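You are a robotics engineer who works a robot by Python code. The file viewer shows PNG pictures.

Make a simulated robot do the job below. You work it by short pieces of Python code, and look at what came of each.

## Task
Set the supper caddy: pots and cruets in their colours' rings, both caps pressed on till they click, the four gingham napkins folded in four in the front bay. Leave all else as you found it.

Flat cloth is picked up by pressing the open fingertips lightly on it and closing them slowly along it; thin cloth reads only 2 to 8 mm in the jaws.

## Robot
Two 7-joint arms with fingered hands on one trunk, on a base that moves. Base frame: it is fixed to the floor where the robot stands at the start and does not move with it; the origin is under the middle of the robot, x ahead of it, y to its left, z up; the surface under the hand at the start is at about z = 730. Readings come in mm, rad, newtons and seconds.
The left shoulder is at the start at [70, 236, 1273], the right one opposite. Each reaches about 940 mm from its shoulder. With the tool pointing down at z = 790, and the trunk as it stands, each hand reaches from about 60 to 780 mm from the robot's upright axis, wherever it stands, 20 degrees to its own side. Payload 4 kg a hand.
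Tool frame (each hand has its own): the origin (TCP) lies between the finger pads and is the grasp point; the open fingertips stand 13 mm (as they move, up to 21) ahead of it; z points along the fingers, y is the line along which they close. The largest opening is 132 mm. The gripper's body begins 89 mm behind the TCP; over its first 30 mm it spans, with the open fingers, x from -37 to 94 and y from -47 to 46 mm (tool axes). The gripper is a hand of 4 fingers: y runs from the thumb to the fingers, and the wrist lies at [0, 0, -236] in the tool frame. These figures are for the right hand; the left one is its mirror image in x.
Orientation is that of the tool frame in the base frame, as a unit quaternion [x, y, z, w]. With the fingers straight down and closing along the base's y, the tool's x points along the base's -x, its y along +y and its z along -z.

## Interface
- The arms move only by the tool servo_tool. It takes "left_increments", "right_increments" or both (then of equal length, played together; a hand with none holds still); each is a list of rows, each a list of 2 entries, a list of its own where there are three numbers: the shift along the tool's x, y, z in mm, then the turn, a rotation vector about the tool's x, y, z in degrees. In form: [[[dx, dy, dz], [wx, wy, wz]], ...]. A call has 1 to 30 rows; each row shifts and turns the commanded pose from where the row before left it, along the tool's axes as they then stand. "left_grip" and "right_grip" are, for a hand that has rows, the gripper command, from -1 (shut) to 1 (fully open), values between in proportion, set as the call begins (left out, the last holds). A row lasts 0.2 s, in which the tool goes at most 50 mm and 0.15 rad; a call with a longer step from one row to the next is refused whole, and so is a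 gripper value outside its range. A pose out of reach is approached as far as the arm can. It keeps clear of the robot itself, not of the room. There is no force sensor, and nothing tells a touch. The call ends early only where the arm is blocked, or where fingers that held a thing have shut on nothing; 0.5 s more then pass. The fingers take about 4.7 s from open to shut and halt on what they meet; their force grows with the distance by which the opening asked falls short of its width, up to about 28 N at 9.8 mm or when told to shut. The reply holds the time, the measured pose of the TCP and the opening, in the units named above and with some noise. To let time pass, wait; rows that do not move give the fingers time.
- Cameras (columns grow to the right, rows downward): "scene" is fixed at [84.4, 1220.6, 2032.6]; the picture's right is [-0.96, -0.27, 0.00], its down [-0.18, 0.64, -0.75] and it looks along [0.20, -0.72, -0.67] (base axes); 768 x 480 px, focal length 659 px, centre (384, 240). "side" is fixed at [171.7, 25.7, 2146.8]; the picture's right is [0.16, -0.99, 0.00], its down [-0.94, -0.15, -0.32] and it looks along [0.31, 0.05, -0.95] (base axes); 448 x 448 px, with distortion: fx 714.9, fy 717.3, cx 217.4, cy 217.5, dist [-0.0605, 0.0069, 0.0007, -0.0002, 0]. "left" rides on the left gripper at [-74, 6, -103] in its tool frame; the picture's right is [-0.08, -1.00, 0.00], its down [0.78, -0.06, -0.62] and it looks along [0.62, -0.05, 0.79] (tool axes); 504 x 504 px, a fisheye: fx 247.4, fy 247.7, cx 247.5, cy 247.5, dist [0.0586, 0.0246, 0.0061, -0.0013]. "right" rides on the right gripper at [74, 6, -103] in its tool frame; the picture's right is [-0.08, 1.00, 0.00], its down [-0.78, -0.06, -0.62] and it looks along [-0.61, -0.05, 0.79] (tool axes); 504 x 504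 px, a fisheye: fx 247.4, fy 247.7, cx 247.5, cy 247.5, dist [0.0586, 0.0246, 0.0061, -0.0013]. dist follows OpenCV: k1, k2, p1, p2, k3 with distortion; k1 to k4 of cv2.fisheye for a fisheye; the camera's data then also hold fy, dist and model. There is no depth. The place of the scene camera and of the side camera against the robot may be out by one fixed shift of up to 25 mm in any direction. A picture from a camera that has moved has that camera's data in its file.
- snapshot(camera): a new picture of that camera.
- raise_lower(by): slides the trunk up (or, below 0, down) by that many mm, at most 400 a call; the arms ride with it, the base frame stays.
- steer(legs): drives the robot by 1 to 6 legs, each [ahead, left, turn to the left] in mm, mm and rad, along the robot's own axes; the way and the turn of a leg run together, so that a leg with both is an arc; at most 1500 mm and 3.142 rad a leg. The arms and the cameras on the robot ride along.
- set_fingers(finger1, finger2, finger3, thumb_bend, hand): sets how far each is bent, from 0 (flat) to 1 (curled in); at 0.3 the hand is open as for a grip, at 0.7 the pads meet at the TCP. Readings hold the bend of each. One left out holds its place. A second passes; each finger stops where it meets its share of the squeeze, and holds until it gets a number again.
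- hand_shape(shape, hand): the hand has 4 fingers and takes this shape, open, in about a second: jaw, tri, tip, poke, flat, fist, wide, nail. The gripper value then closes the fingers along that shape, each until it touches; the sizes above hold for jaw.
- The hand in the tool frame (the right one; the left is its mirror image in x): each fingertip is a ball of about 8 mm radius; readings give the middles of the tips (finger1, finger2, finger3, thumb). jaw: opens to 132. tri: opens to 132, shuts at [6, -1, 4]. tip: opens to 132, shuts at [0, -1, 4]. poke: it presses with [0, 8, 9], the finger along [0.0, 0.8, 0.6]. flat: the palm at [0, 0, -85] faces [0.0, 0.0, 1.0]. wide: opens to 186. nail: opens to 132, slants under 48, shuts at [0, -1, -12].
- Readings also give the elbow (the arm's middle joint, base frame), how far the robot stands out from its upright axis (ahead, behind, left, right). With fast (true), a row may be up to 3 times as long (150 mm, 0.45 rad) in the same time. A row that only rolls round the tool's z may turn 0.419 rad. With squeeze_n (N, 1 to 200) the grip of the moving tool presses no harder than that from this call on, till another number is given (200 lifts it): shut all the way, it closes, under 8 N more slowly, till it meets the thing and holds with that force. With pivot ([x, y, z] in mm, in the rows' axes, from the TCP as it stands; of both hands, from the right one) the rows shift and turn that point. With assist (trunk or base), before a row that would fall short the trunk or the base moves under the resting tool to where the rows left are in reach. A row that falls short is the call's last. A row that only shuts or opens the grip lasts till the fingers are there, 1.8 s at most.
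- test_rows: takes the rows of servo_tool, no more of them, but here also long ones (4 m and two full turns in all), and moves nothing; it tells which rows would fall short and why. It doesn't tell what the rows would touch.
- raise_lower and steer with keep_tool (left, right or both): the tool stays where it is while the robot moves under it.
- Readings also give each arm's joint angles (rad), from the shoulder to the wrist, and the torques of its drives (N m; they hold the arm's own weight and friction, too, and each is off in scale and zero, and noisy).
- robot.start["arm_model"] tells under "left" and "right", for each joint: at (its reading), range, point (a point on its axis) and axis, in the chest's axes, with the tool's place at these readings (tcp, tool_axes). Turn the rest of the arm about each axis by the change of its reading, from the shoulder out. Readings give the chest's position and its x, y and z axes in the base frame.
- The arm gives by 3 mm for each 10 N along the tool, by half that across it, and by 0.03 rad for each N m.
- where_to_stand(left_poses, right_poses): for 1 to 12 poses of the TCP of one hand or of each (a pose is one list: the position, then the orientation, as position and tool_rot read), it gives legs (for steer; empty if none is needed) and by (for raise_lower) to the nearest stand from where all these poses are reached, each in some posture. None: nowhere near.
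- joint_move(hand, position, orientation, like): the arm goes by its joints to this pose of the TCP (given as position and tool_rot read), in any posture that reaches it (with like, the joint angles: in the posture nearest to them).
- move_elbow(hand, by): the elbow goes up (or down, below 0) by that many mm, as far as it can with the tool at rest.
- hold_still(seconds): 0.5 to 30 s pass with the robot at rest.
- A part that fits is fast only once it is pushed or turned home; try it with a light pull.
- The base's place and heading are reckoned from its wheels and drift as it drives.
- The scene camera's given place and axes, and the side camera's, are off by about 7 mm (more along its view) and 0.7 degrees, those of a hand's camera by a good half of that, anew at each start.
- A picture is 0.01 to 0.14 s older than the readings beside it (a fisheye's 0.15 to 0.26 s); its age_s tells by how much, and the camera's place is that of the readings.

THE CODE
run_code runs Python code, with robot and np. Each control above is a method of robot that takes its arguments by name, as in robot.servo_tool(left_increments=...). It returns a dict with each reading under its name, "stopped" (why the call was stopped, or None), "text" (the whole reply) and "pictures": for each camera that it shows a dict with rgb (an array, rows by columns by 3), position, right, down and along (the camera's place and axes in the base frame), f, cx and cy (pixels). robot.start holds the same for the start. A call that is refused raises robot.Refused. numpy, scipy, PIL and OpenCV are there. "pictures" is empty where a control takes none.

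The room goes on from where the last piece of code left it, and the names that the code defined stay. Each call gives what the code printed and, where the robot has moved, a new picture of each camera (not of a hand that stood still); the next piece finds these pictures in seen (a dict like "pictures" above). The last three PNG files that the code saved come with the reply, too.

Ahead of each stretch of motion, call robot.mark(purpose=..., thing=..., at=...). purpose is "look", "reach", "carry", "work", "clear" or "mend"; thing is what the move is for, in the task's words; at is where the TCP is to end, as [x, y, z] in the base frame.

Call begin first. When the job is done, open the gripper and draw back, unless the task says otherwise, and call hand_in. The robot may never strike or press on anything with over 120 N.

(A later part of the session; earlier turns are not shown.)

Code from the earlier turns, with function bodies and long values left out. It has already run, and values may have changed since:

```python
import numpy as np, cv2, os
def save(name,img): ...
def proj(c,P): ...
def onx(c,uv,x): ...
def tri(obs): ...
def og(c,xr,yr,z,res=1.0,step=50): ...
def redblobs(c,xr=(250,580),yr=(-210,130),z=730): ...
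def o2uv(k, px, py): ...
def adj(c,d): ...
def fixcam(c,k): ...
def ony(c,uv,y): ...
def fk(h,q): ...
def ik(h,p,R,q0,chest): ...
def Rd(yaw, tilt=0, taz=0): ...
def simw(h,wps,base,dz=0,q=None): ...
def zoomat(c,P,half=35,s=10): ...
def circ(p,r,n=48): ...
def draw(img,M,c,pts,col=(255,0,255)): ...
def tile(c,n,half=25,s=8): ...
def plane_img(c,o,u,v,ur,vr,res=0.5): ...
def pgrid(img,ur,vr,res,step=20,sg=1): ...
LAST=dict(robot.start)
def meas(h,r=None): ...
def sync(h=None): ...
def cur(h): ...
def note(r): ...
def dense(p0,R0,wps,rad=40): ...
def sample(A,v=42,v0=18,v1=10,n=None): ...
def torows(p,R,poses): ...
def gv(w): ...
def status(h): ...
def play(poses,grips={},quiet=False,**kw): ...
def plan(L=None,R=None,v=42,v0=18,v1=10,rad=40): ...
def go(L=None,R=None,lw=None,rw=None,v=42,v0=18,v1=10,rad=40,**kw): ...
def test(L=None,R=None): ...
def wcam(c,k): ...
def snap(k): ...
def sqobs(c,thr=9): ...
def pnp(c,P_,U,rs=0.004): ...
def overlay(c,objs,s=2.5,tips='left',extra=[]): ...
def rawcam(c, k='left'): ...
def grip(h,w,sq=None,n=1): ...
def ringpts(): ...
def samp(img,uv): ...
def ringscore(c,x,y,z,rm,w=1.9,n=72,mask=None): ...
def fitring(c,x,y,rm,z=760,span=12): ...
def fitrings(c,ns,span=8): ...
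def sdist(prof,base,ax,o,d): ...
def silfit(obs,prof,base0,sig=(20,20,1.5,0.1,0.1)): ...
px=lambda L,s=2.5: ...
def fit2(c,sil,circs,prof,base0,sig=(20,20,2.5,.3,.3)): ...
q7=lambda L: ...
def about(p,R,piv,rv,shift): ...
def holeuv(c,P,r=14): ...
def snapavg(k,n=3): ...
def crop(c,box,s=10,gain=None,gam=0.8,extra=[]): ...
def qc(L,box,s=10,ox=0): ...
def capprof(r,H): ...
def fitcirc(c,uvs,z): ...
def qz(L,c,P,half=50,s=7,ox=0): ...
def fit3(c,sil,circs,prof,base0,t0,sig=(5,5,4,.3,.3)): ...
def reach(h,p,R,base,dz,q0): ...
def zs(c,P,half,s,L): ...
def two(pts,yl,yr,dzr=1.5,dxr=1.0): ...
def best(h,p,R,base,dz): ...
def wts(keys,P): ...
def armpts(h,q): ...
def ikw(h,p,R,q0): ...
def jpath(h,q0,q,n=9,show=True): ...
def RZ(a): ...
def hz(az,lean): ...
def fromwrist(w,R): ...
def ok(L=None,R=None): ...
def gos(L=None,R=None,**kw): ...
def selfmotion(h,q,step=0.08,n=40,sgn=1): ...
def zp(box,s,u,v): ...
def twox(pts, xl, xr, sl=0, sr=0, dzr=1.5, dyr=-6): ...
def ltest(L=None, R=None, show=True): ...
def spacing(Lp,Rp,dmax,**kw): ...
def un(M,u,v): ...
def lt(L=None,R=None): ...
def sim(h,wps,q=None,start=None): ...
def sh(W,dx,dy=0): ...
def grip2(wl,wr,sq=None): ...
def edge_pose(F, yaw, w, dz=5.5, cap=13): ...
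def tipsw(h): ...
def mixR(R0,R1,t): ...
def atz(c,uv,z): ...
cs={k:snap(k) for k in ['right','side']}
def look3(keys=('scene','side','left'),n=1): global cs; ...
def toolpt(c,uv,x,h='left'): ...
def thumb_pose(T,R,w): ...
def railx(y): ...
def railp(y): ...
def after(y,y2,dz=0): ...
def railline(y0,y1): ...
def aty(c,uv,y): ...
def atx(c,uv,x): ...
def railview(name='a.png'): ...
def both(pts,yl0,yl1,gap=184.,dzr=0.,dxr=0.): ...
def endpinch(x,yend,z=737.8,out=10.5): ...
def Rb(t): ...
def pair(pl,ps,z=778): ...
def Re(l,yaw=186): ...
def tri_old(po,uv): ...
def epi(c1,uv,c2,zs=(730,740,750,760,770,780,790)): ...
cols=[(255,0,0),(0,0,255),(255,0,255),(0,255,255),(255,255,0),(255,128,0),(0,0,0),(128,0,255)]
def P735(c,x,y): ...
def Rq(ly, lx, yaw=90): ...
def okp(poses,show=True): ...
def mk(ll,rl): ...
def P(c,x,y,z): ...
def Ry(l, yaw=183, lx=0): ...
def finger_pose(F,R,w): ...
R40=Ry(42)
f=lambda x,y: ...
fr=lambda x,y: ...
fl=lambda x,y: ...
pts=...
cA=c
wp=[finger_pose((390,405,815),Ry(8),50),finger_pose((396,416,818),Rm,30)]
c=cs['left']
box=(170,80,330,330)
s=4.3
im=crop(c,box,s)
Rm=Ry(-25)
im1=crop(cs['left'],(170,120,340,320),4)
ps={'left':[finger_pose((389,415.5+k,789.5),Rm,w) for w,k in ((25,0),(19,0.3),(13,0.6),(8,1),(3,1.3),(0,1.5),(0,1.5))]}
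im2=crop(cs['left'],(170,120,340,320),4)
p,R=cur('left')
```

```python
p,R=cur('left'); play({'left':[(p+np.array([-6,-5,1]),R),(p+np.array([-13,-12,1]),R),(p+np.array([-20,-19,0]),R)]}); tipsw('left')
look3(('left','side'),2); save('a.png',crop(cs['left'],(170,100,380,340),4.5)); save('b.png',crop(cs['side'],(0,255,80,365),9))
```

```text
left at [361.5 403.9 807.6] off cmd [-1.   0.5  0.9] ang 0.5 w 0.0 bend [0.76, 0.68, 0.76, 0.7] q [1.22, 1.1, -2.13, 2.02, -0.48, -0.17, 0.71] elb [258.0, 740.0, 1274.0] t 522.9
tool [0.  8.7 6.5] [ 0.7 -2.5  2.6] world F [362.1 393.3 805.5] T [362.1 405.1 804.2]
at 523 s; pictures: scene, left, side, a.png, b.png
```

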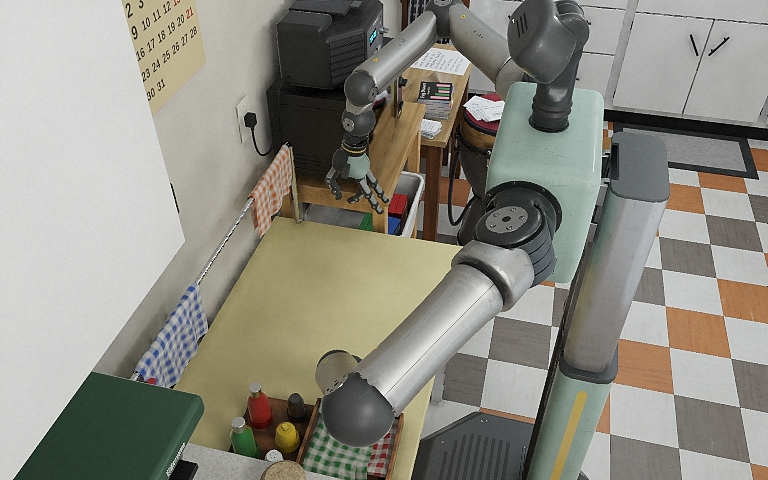

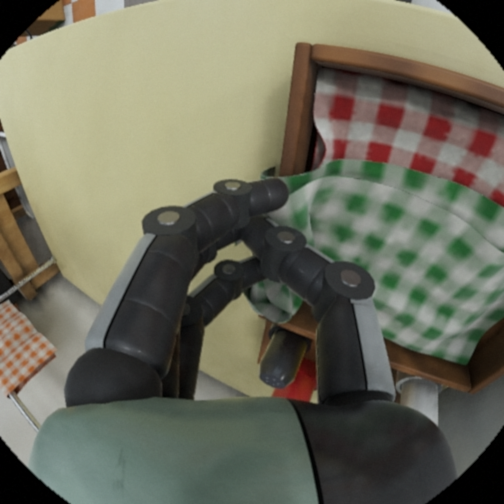

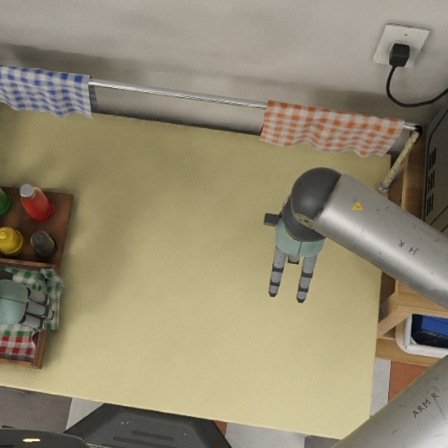

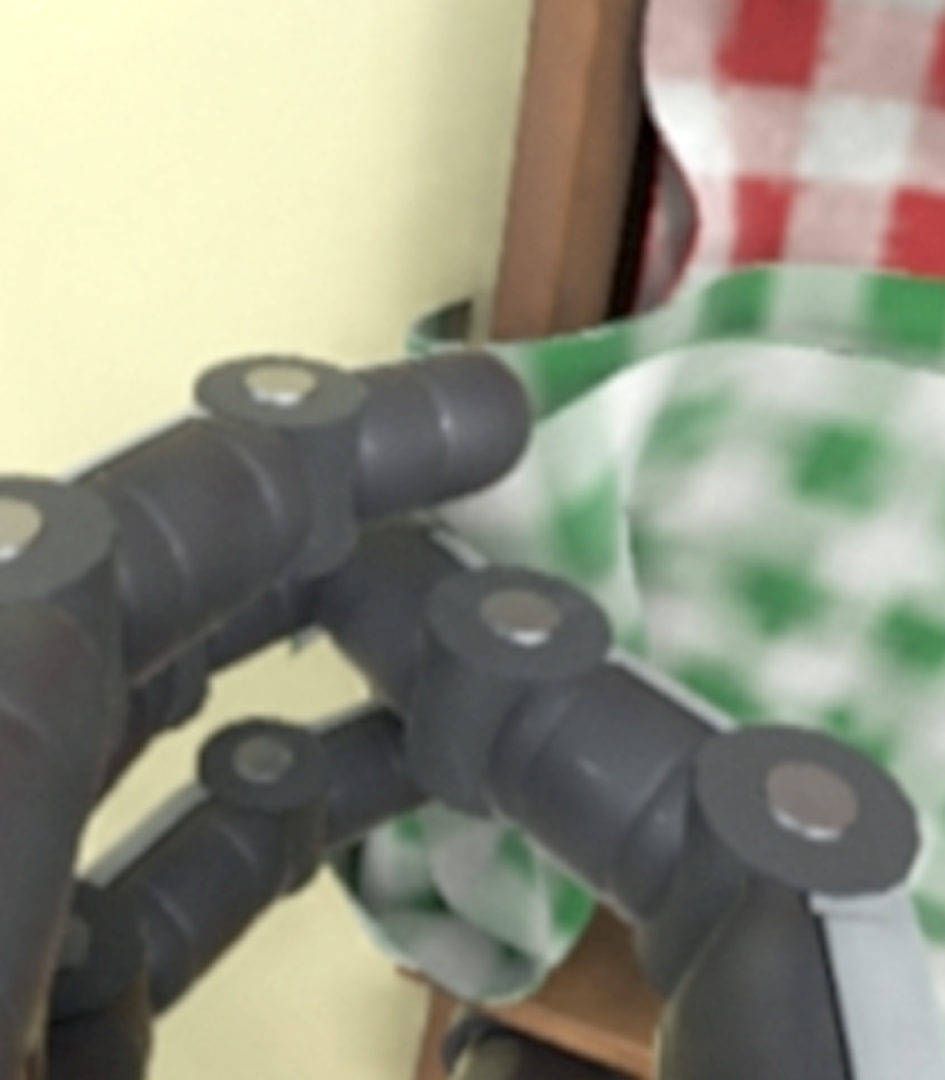

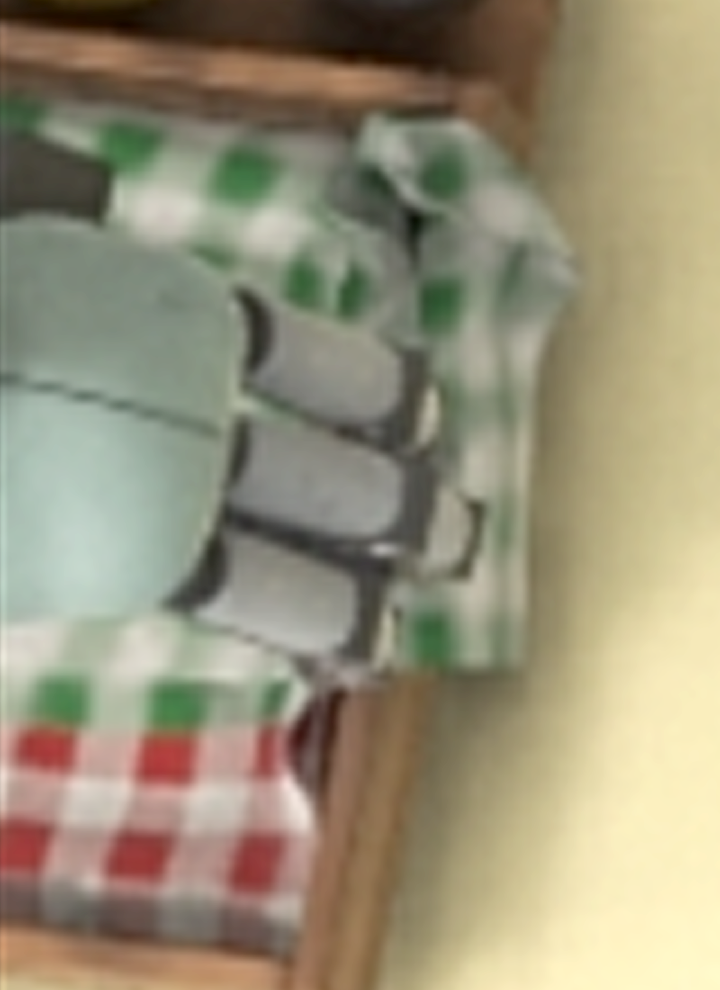

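```python
c=cs['left']; f=lambda x,y:(170+x/4.5,100+y/4.5)
print([atz(c,f(470,300),z).round().tolist() for z in (735,745,755,765)],[atz(c,f(412,335),z).round().tolist() for z in (755,765,775)])
p,R=cur('left'); play({'left':[(p+np.array([-8,-6,-1]),R),(p+np.array([-16,-13,-4]),R),(p+np.array([-23,-19,-8]),R),(p+np.array([-26,-22,-11]),R)]}); tipsw('left')
look3(('left','side'),2); save('a.png',crop(cs['left'],(170,100,420,340),4)); save('b.png',crop(cs['side'],(0,255,80,365),9))
```

```text
[[350.0, 389.0, 735.0], [347.0, 392.0, 745.0], [343.0, 395.0, 755.0], [339.0, 398.0, 765.0]] [[351.0, 388.0, 755.0], [347.0, 391.0, 765.0], [343.0, 395.0, 775.0]]
left at [335.5 381.9 796.5] off cmd [-1.   0.5  0.8] ang 0.5 w 0.0 bend [0.76, 0.68, 0.76, 0.7] q [1.15, 1.06, -2.14, 2.06, -0.42, -0.26, 0.71] elb [262.0, 734.0, 1259.0] t 524.1
tool [0.  8.7 6.5] [ 0.7 -2.5  2.6] world F [336.1 371.3 794.4] T [336.1 383.1 793.1]
at 524 s; pictures: scene, left, side, a.png, b.png
```

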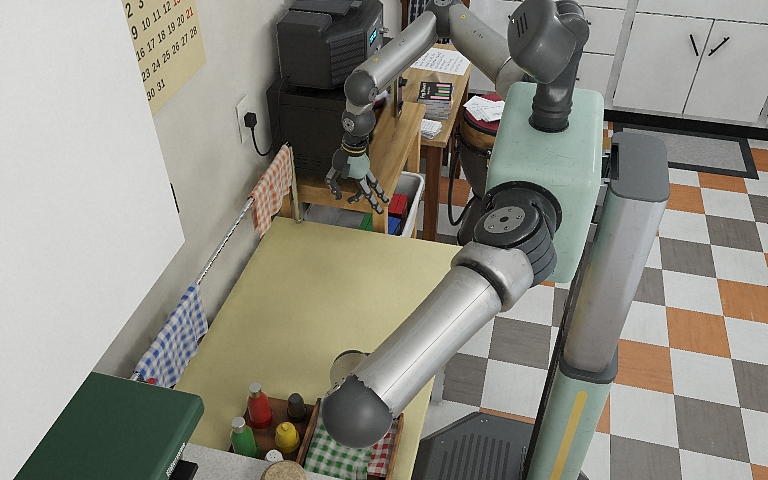

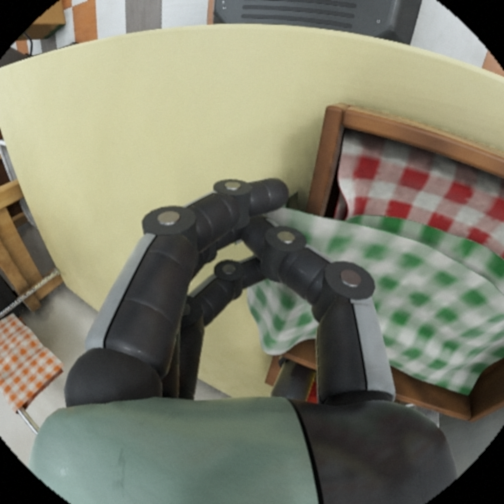

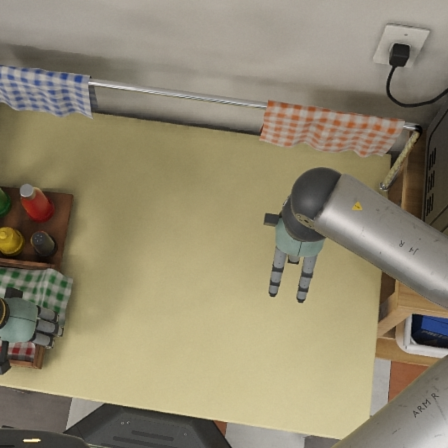

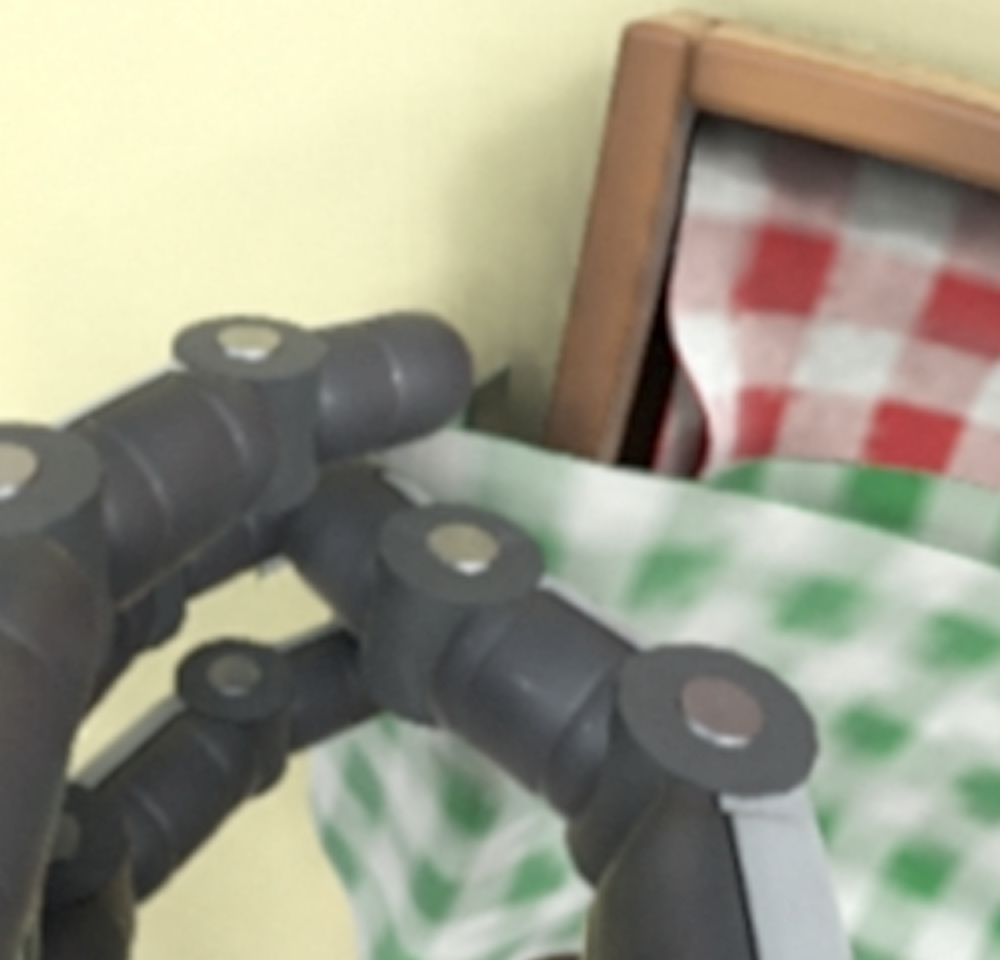

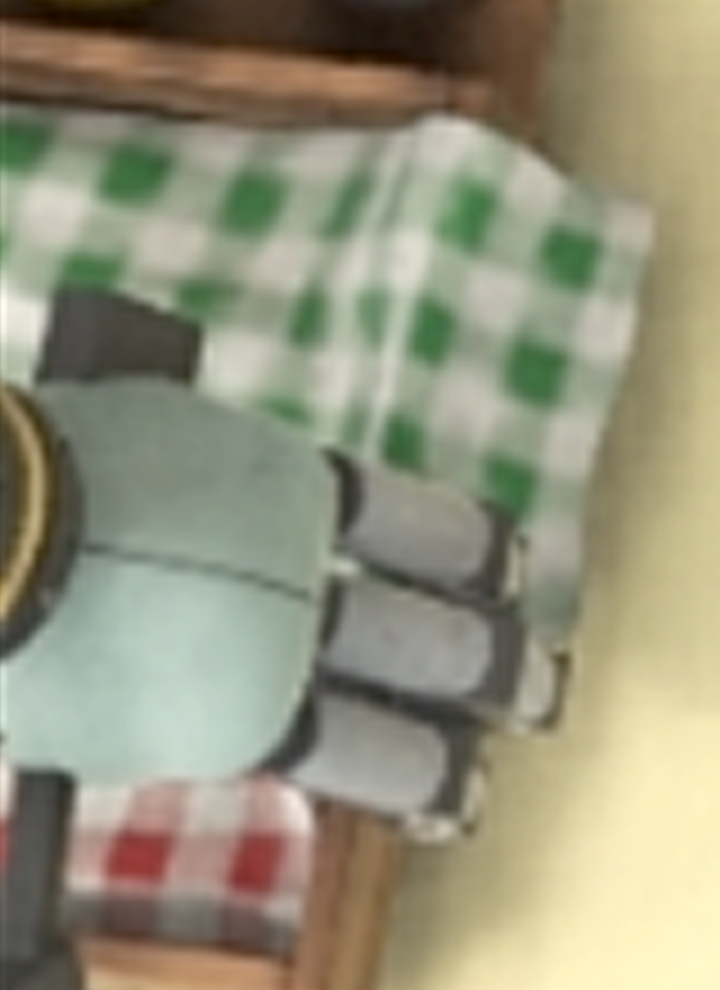

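```python
c2=cs['left']
print(tri([(c,f(470,300)),(c2,(297.5,192))]))
print(tri([(cA,fl(202,300)),(c,f(470,300))]),tri([(cA,fl(202,300)),(c2,(297.5,192))]))
print([atz(c2,(297.5,192),z).round().tolist() for z in (735,745,755,765)])
print('wall outer',[atz(c2,(170+560/4,100+380/4),z).round().tolist() for z in (777,)])
save('a.png',og(cs['side'],(290,480),(340,470),775,res=0.18,step=20))
```

```text
(array([364.8, 376.7, 678. ]), [np.float64(6.758661364695719), np.float64(6.758661364695749)])
(array([355.6, 388.6, 729.3]), [np.float64(3.3070835756845023), np.float64(3.3070835756844956)]) (array([365.5, 385.7, 676.5]), [np.float64(8.25644675938902), np.float64(8.256446759389096)])
[[333.0, 390.0, 735.0], [329.0, 392.0, 745.0], [324.0, 394.0, 755.0], [320.0, 396.0, 765.0]]
wall outer [[314.0, 404.0, 777.0]]
at 524 s; pictures: a.png
```

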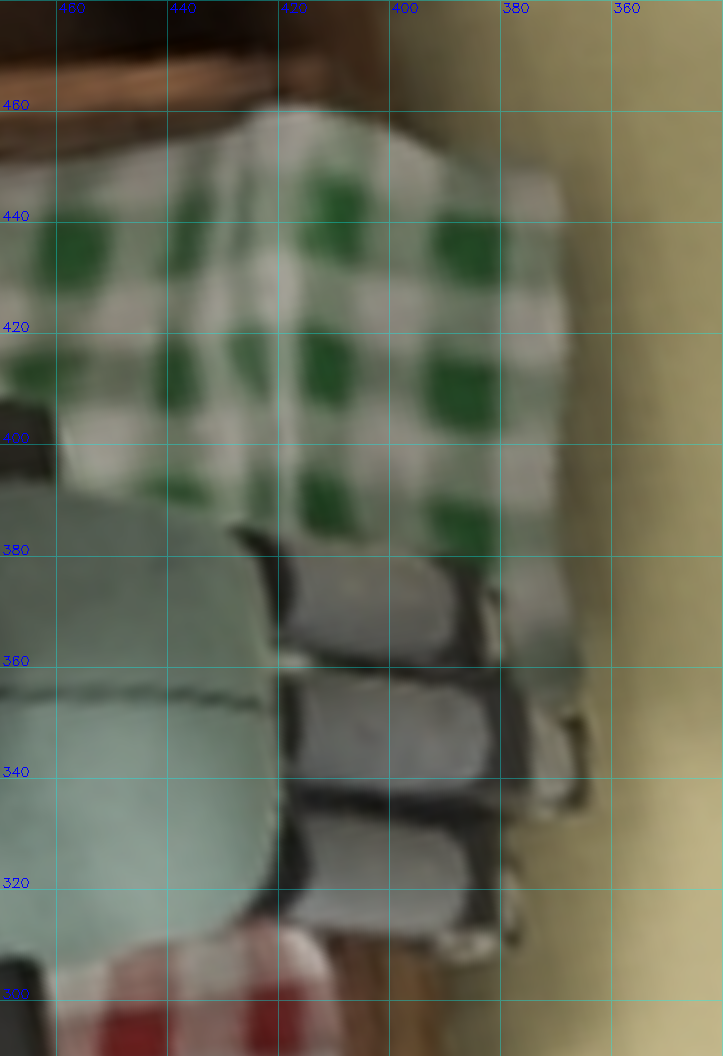

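```python
def fpose(F,R,w,dx=0): return (np.array(F,float)-R@np.array([dx,8+w*0.5,5.0]),R)
Rk=Rq(31,-23,183)
P0,_=fpose((322,561,756),Rk,30,-23)
for t in [(-23,23,5),(0,23,5),(23,23,5),(0,-24.5,4.5),(-98,6,-103),(57,0,-100)]: print((P0+Rk@np.array(t)).round(),(P0+Rk@np.array(t)+np.array([-3,25,0])).round())
p,R=cur('left')
wp=[(p+np.array([0,-3,30]),R),((335,470,845),mixR(R,Rk,0.55)),fpose((322,556,800),Rk,30,-23),fpose((322,560,772),Rk,30,-23)]
sim('left',wp)
ps=plan(wp,None,v=34,v0=9,v1=8,rad=20); print(okp(ps))
```

```text
[322. 561. 756.] [319. 586. 756.]
[343. 560. 765.] [340. 585. 765.]
[364. 558. 774.] [361. 583. 774.]
[336. 600. 788.] [333. 625. 788.]
[211. 526. 819.] [208. 551. 819.]
[353. 523. 881.] [350. 548. 881.]
[337, 378, 826] err 0 [1.21, 1.1, -2.12, 2.13, -0.5, -0.27, 0.76] elb [260, 731, 1275] wr [343, 524, 1102]
[335, 470, 845] err 0 [1.3, 0.98, -2.18, 2.31, -0.99, -0.91, 1.23] elb [299, 707, 1279] wr [324, 464, 1136]
[338, 572, 824] err 13 [1.3, 0.55, -2.55, 2.11, -1.45, -1.07, 2.04] elb [384, 599, 1248] wr [306, 416, 1049]
[338, 576, 796] err 3 [1.22, 0.5, -2.55, 2.01, -1.45, -1.09, 2.06] elb [382, 585, 1223] wr [300, 410, 1018]
True
at 524 s; pictures: scene, side
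```

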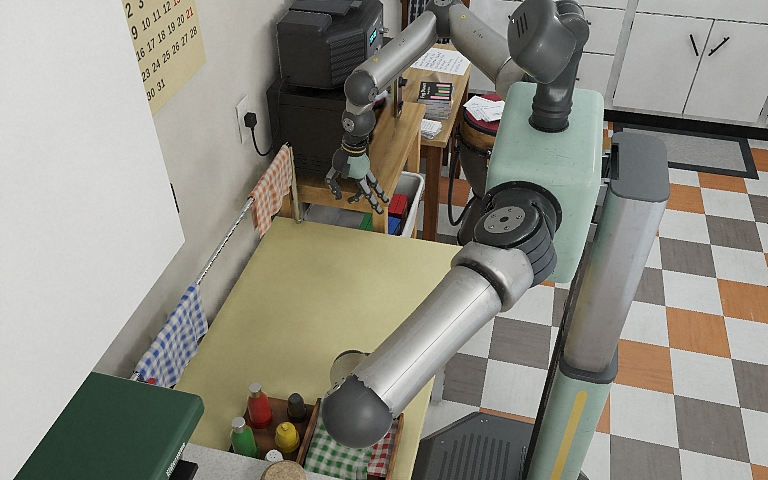

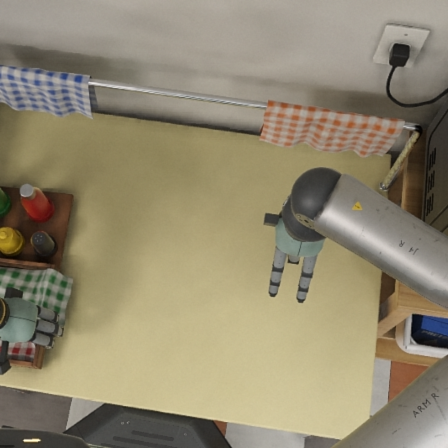

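```python
assert okp(ps)
grip('left',30)
robot.mark(purpose='mend',thing='green napkin (square the lower ply)',at=[342,600,780])
play(ps); tipsw('left'); print(LAST['left_fingertips'])
look3(('left','side'),2); c=cs['left']; print(c['position'])
save('a.png',og(c,(270,420),(470,630),748,res=0.17,step=20)); save('b.png',og(cs['side'],(290,480),(340,470),765,res=0.2,step=20))
```

```text
left grip -> 30.4 [0.61, 0.61, 0.61, 0.61] None t 525.5
left at [337.1 577.4 796. ] off cmd [-0.6  1.4 -0.1] ang 0.6 w 30.0 bend [0.61, 0.61, 0.61, 0.61] q [1.22, 0.48, -2.56, 2.02, -1.47, -1.09, 2.12] elb [382.0, 588.0, 1220.0] t 529.3
tool [-0.5 22.9  5.2] [  0.4 -25.2   3.9] world F [342.  560.1 780.9] T [335.2 601.2 805. ]
[[-22.9, 23.2, 5.0], [-0.5, 22.9, 5.2], [23.0, 23.4, 5.0], [0.4, -25.2, 3.9]]
[234.8 526.5 847.2]
at 529 s; pictures: scene, left, side, a.png, b.png
```

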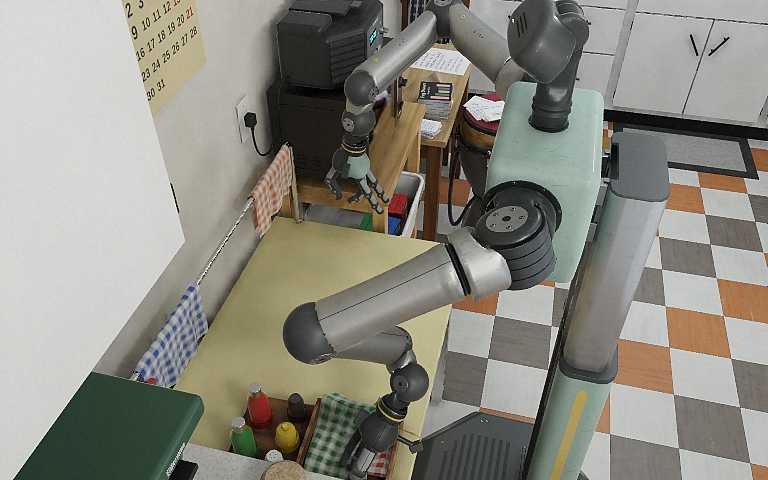

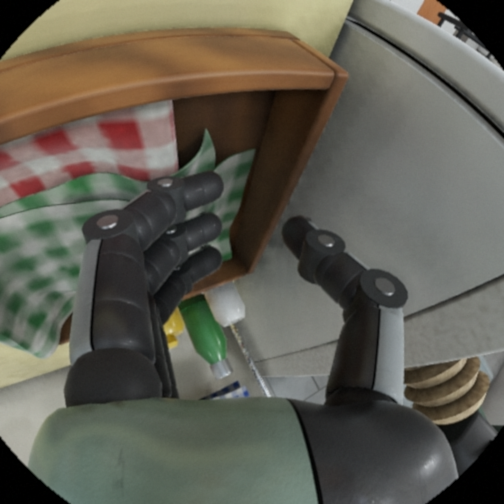

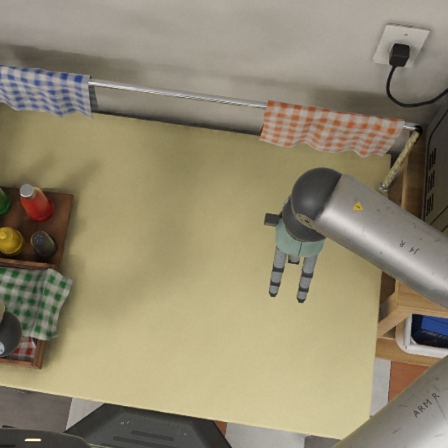

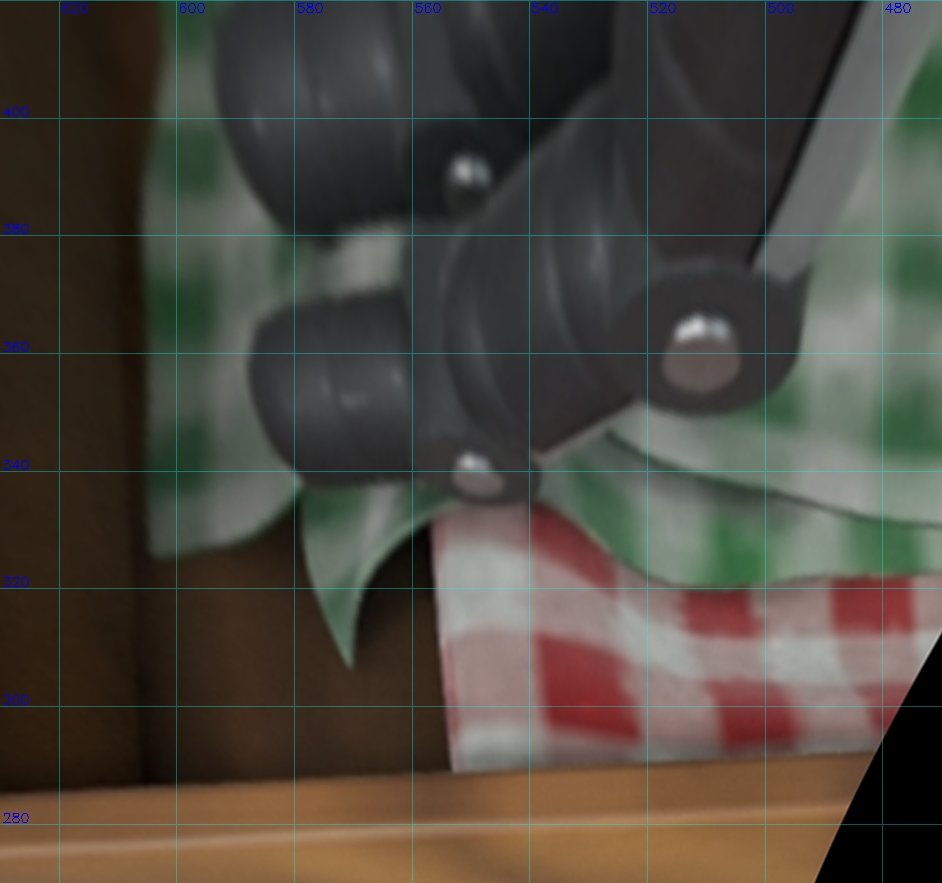

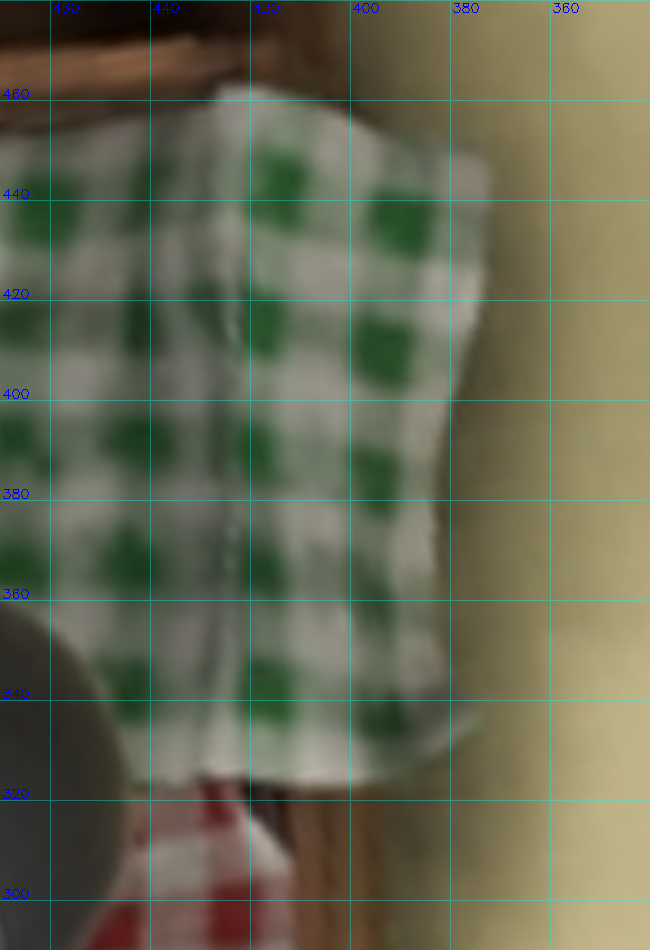

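```python
ps={'left':[fpose(F,Rk,30,-23) for F in [(322,564,765),(322,565,758),(322,565,755)]]}; assert okp(ps); play(ps); print(LAST['left_fingertips'])
p,R=meas('left'); print(p+R@np.array(LAST['left_fingertips'][0]))
look3(('left',),2); save('a.png',crop(cs['left'],(100,60,340,300),4))
```

```text
left at [337.  582.1 779.7] off cmd [-0.7  1.1  0.6] ang 0.1 w 30.0 bend [0.61, 0.61, 0.61, 0.61] q [1.19, 0.48, -2.57, 1.96, -1.41, -1.1, 2.06] elb [378.0, 587.0, 1211.0] t 531.0
[[-22.9, 23.2, 5.0], [-0.5, 22.9, 5.2], [23.0, 23.4, 5.0], [0.4, -25.2, 3.9]]
[321.4 566.  755.5]
at 531 s; pictures: scene, left, side, a.png
```

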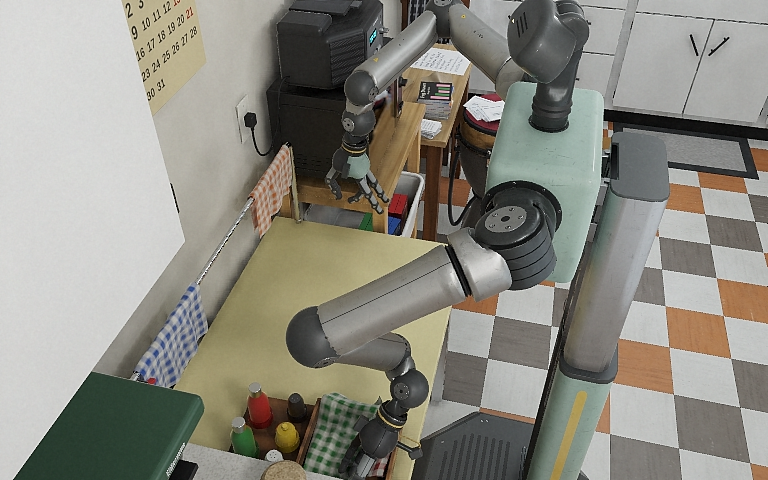

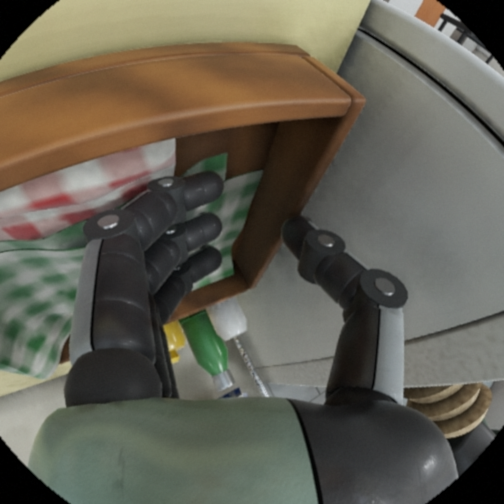

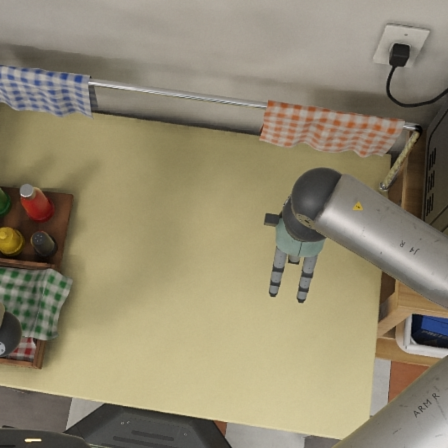

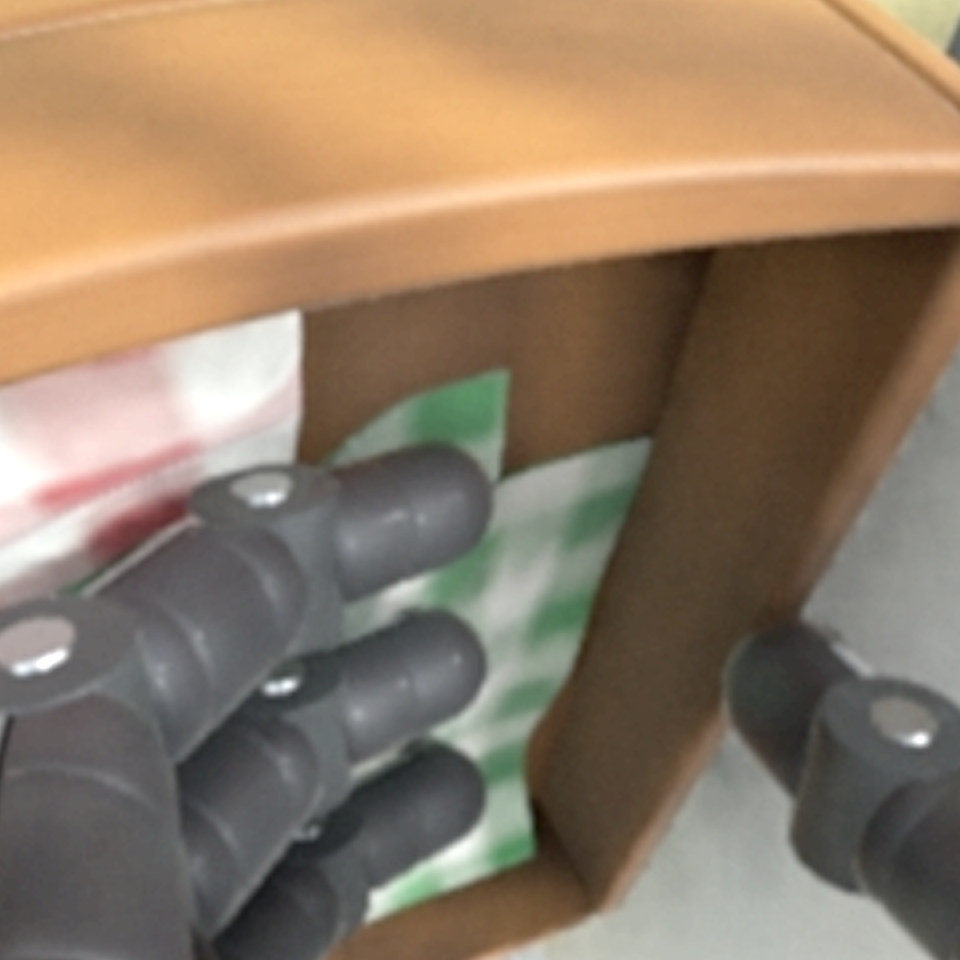

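```python
Rk2=Rq(35,-22,183)
ps={'left':[fpose(F,Rk2,30,-23) for F in [(322,565,753.5),(322,567,753),(321.5,573,753),(321,579,753),(320.5,585,753),(320,591,753)]]}; assert okp(ps); play(ps); print(LAST['left_fingertips'])
p,R=meas('left'); print(p+R@np.array(LAST['left_fingertips'][0]))
look3(('left','side','scene'),2); save('a.png',crop(cs['left'],(0,60,340,400),3)); save('b.png',og(cs['side'],(290,480),(340,470),765,res=0.2,step=20))
```

```text
left at [335.8 605.3 778.3] off cmd [ 0.  -0.3  0.4] ang 1.8 w 28.8 bend [0.62, 0.61, 0.61, 0.62] q [1.19, 0.54, -2.56, 1.94, -1.36, -1.1, 1.96] elb [369.0, 607.0, 1215.0] t 532.5
[[-23.1, 20.7, 5.5], [-0.5, 22.9, 5.2], [23.0, 23.4, 5.0], [0.0, -24.0, 4.0]]
[319.6 592.2 754.7]
at 533 s; pictures: scene, left, side, a.png, b.png
```

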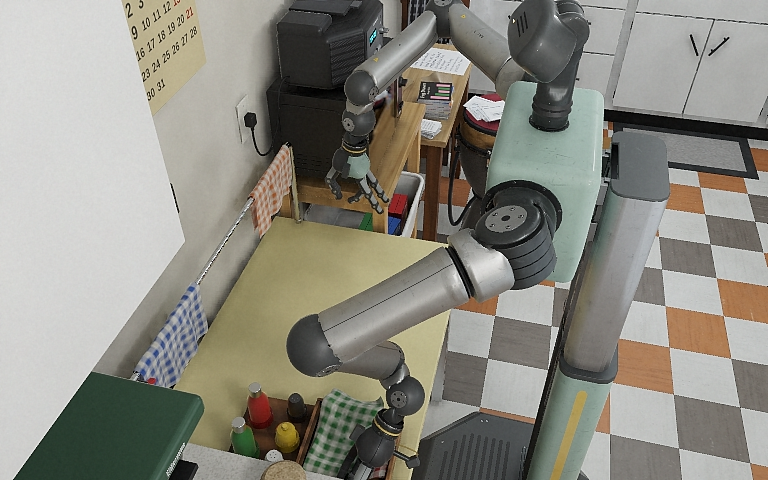

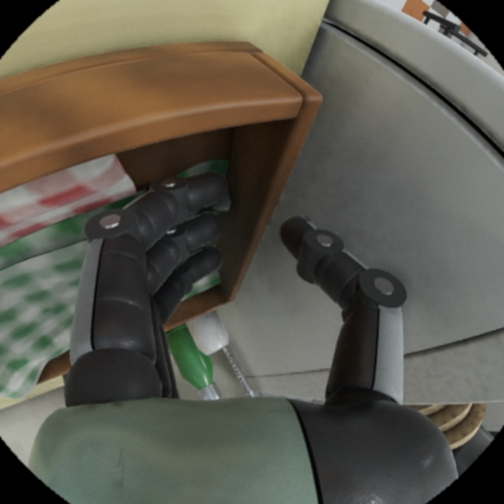

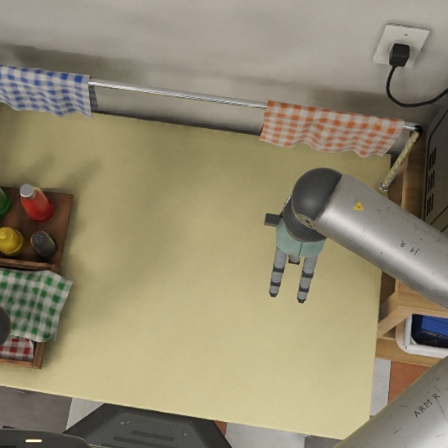

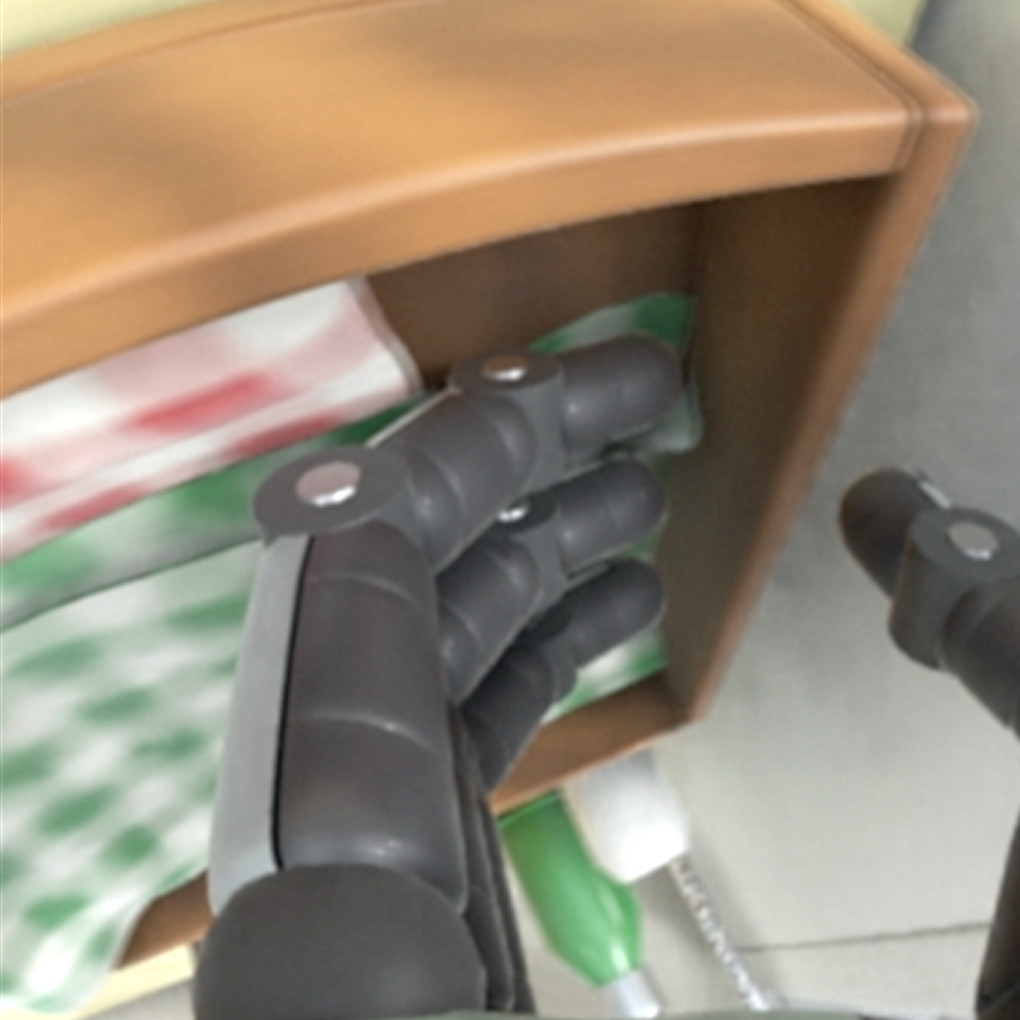

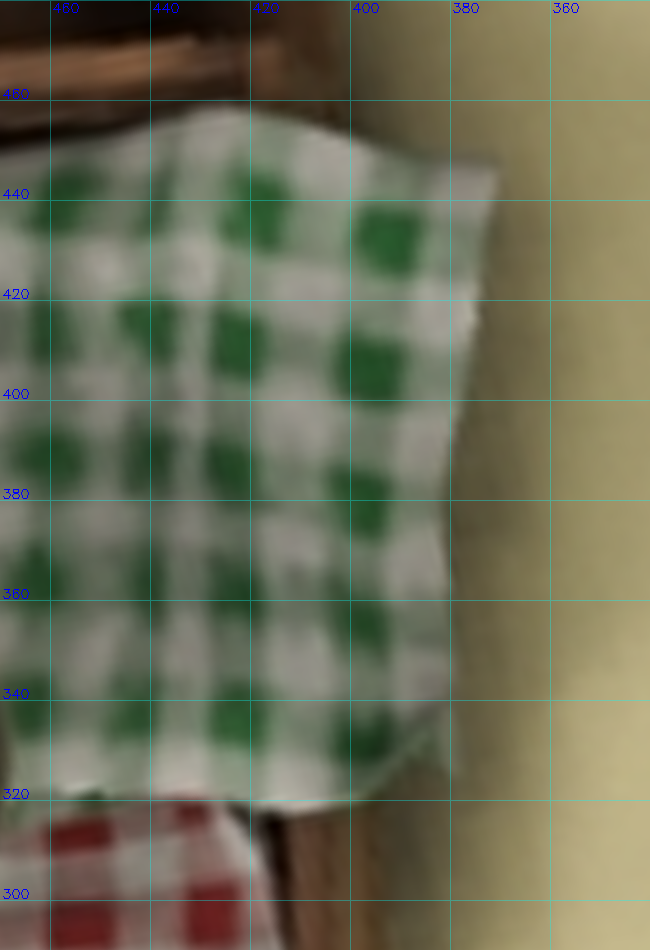

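```python
robot.mark(purpose='reach',thing='green napkin (overhanging right end)',at=[383,415,790])
p,R=cur('left')
wp=[(p+np.array([3,-3,28]),R),((365,480,850),mixR(R,R40,0.7)),fpose((382,355,815),R40,70),fpose((383,352,760),R40,70)]
ps=plan(wp,None,v=36,v0=9,v1=9,rad=22); assert okp(ps)
play({'left':ps['left'][:3]},quiet=True); play({'left':ps['left'][3:]},{'left':gv(70)}); tipsw('left')
look3(('left','side'),3); c=cs['left']; print(c['position'])
save('a.png',crop(c,(120,60,400,360),3.6)); save('b.png',og(cs['side'],(290,480),(340,470),765,res=0.2,step=20))
```

```text
left hand would fall short: row 3 (row 3: joint 3, 5 at its end (1 is at the shoulder); short by 10.0 mm and 0.017 rad; another posture of the arm reaches the last pose; with assist the robot looks for a place from which the rows are in reach)
Traceback (most recent call last):
  File "code287", line 4, in <module>
    ps=plan(wp,None,v=36,v0=9,v1=9,rad=22); assert okp(ps)
                                                   ~~~^^^^
AssertionError
at 533 s; pictures: scene, side
```

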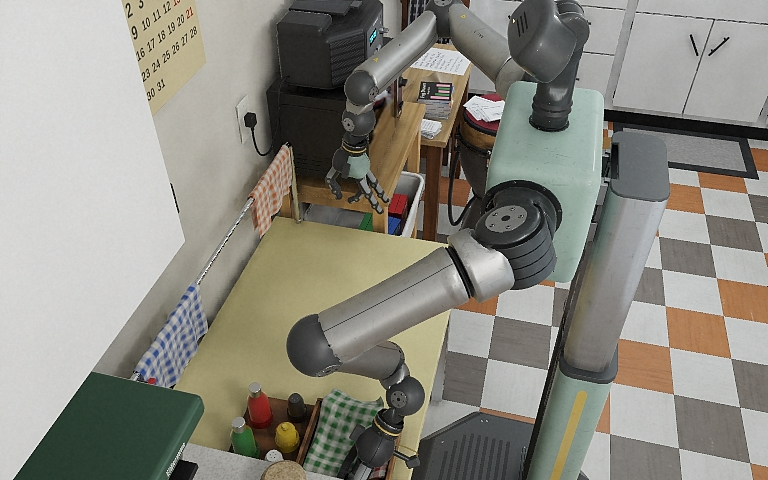

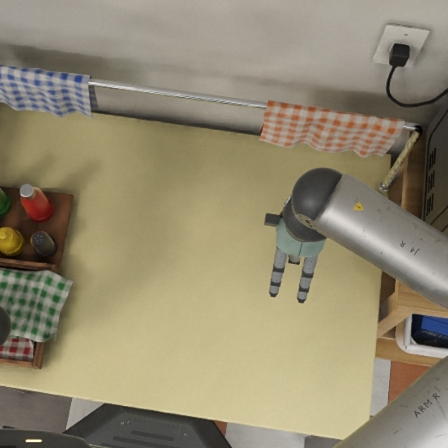

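```python
p,R=cur('left')
wp=[(p+np.array([3,-3,22]),Rq(31,-16,183)),((355,545,845),Rq(26,-2,183)),((372,440,858),Ry(34)),fpose((382,352,812),R40,70),fpose((383,352,760),R40,70)]
ps=plan(wp,None,v=36,v0=9,v1=9,rad=22); assert okp(ps)
play({'left':ps['left'][:4]},quiet=True); play({'left':ps['left'][4:]},{'left':gv(70)}); tipsw('left')
look3(('left','side'),3); c=cs['left']; print(c['position'])
save('a.png',crop(c,(120,60,400,360),3.6)); save('b.png',og(cs['side'],(290,480),(340,470),765,res=0.2,step=20))
```

```text
left at [380.8 383.3 796.6] off cmd [-0.7  2.7  4.1] ang 1.5 w 69.6 bend [0.49, 0.49, 0.49, 0.48] q [1.36, -0.19, -2.5, 1.52, -1.37, 0.0, 1.83] elb [419.0, 360.0, 1256.0] t 537.1
tool [ 0.1 42.1  5.8] [ -0.3 -44.4   4. ] world F [382.  355.1 764.8] T [379.  419.6 822.5]
[313.9 309.5 871.9]
at 537 s; pictures: scene, left, side, a.png, b.png
```

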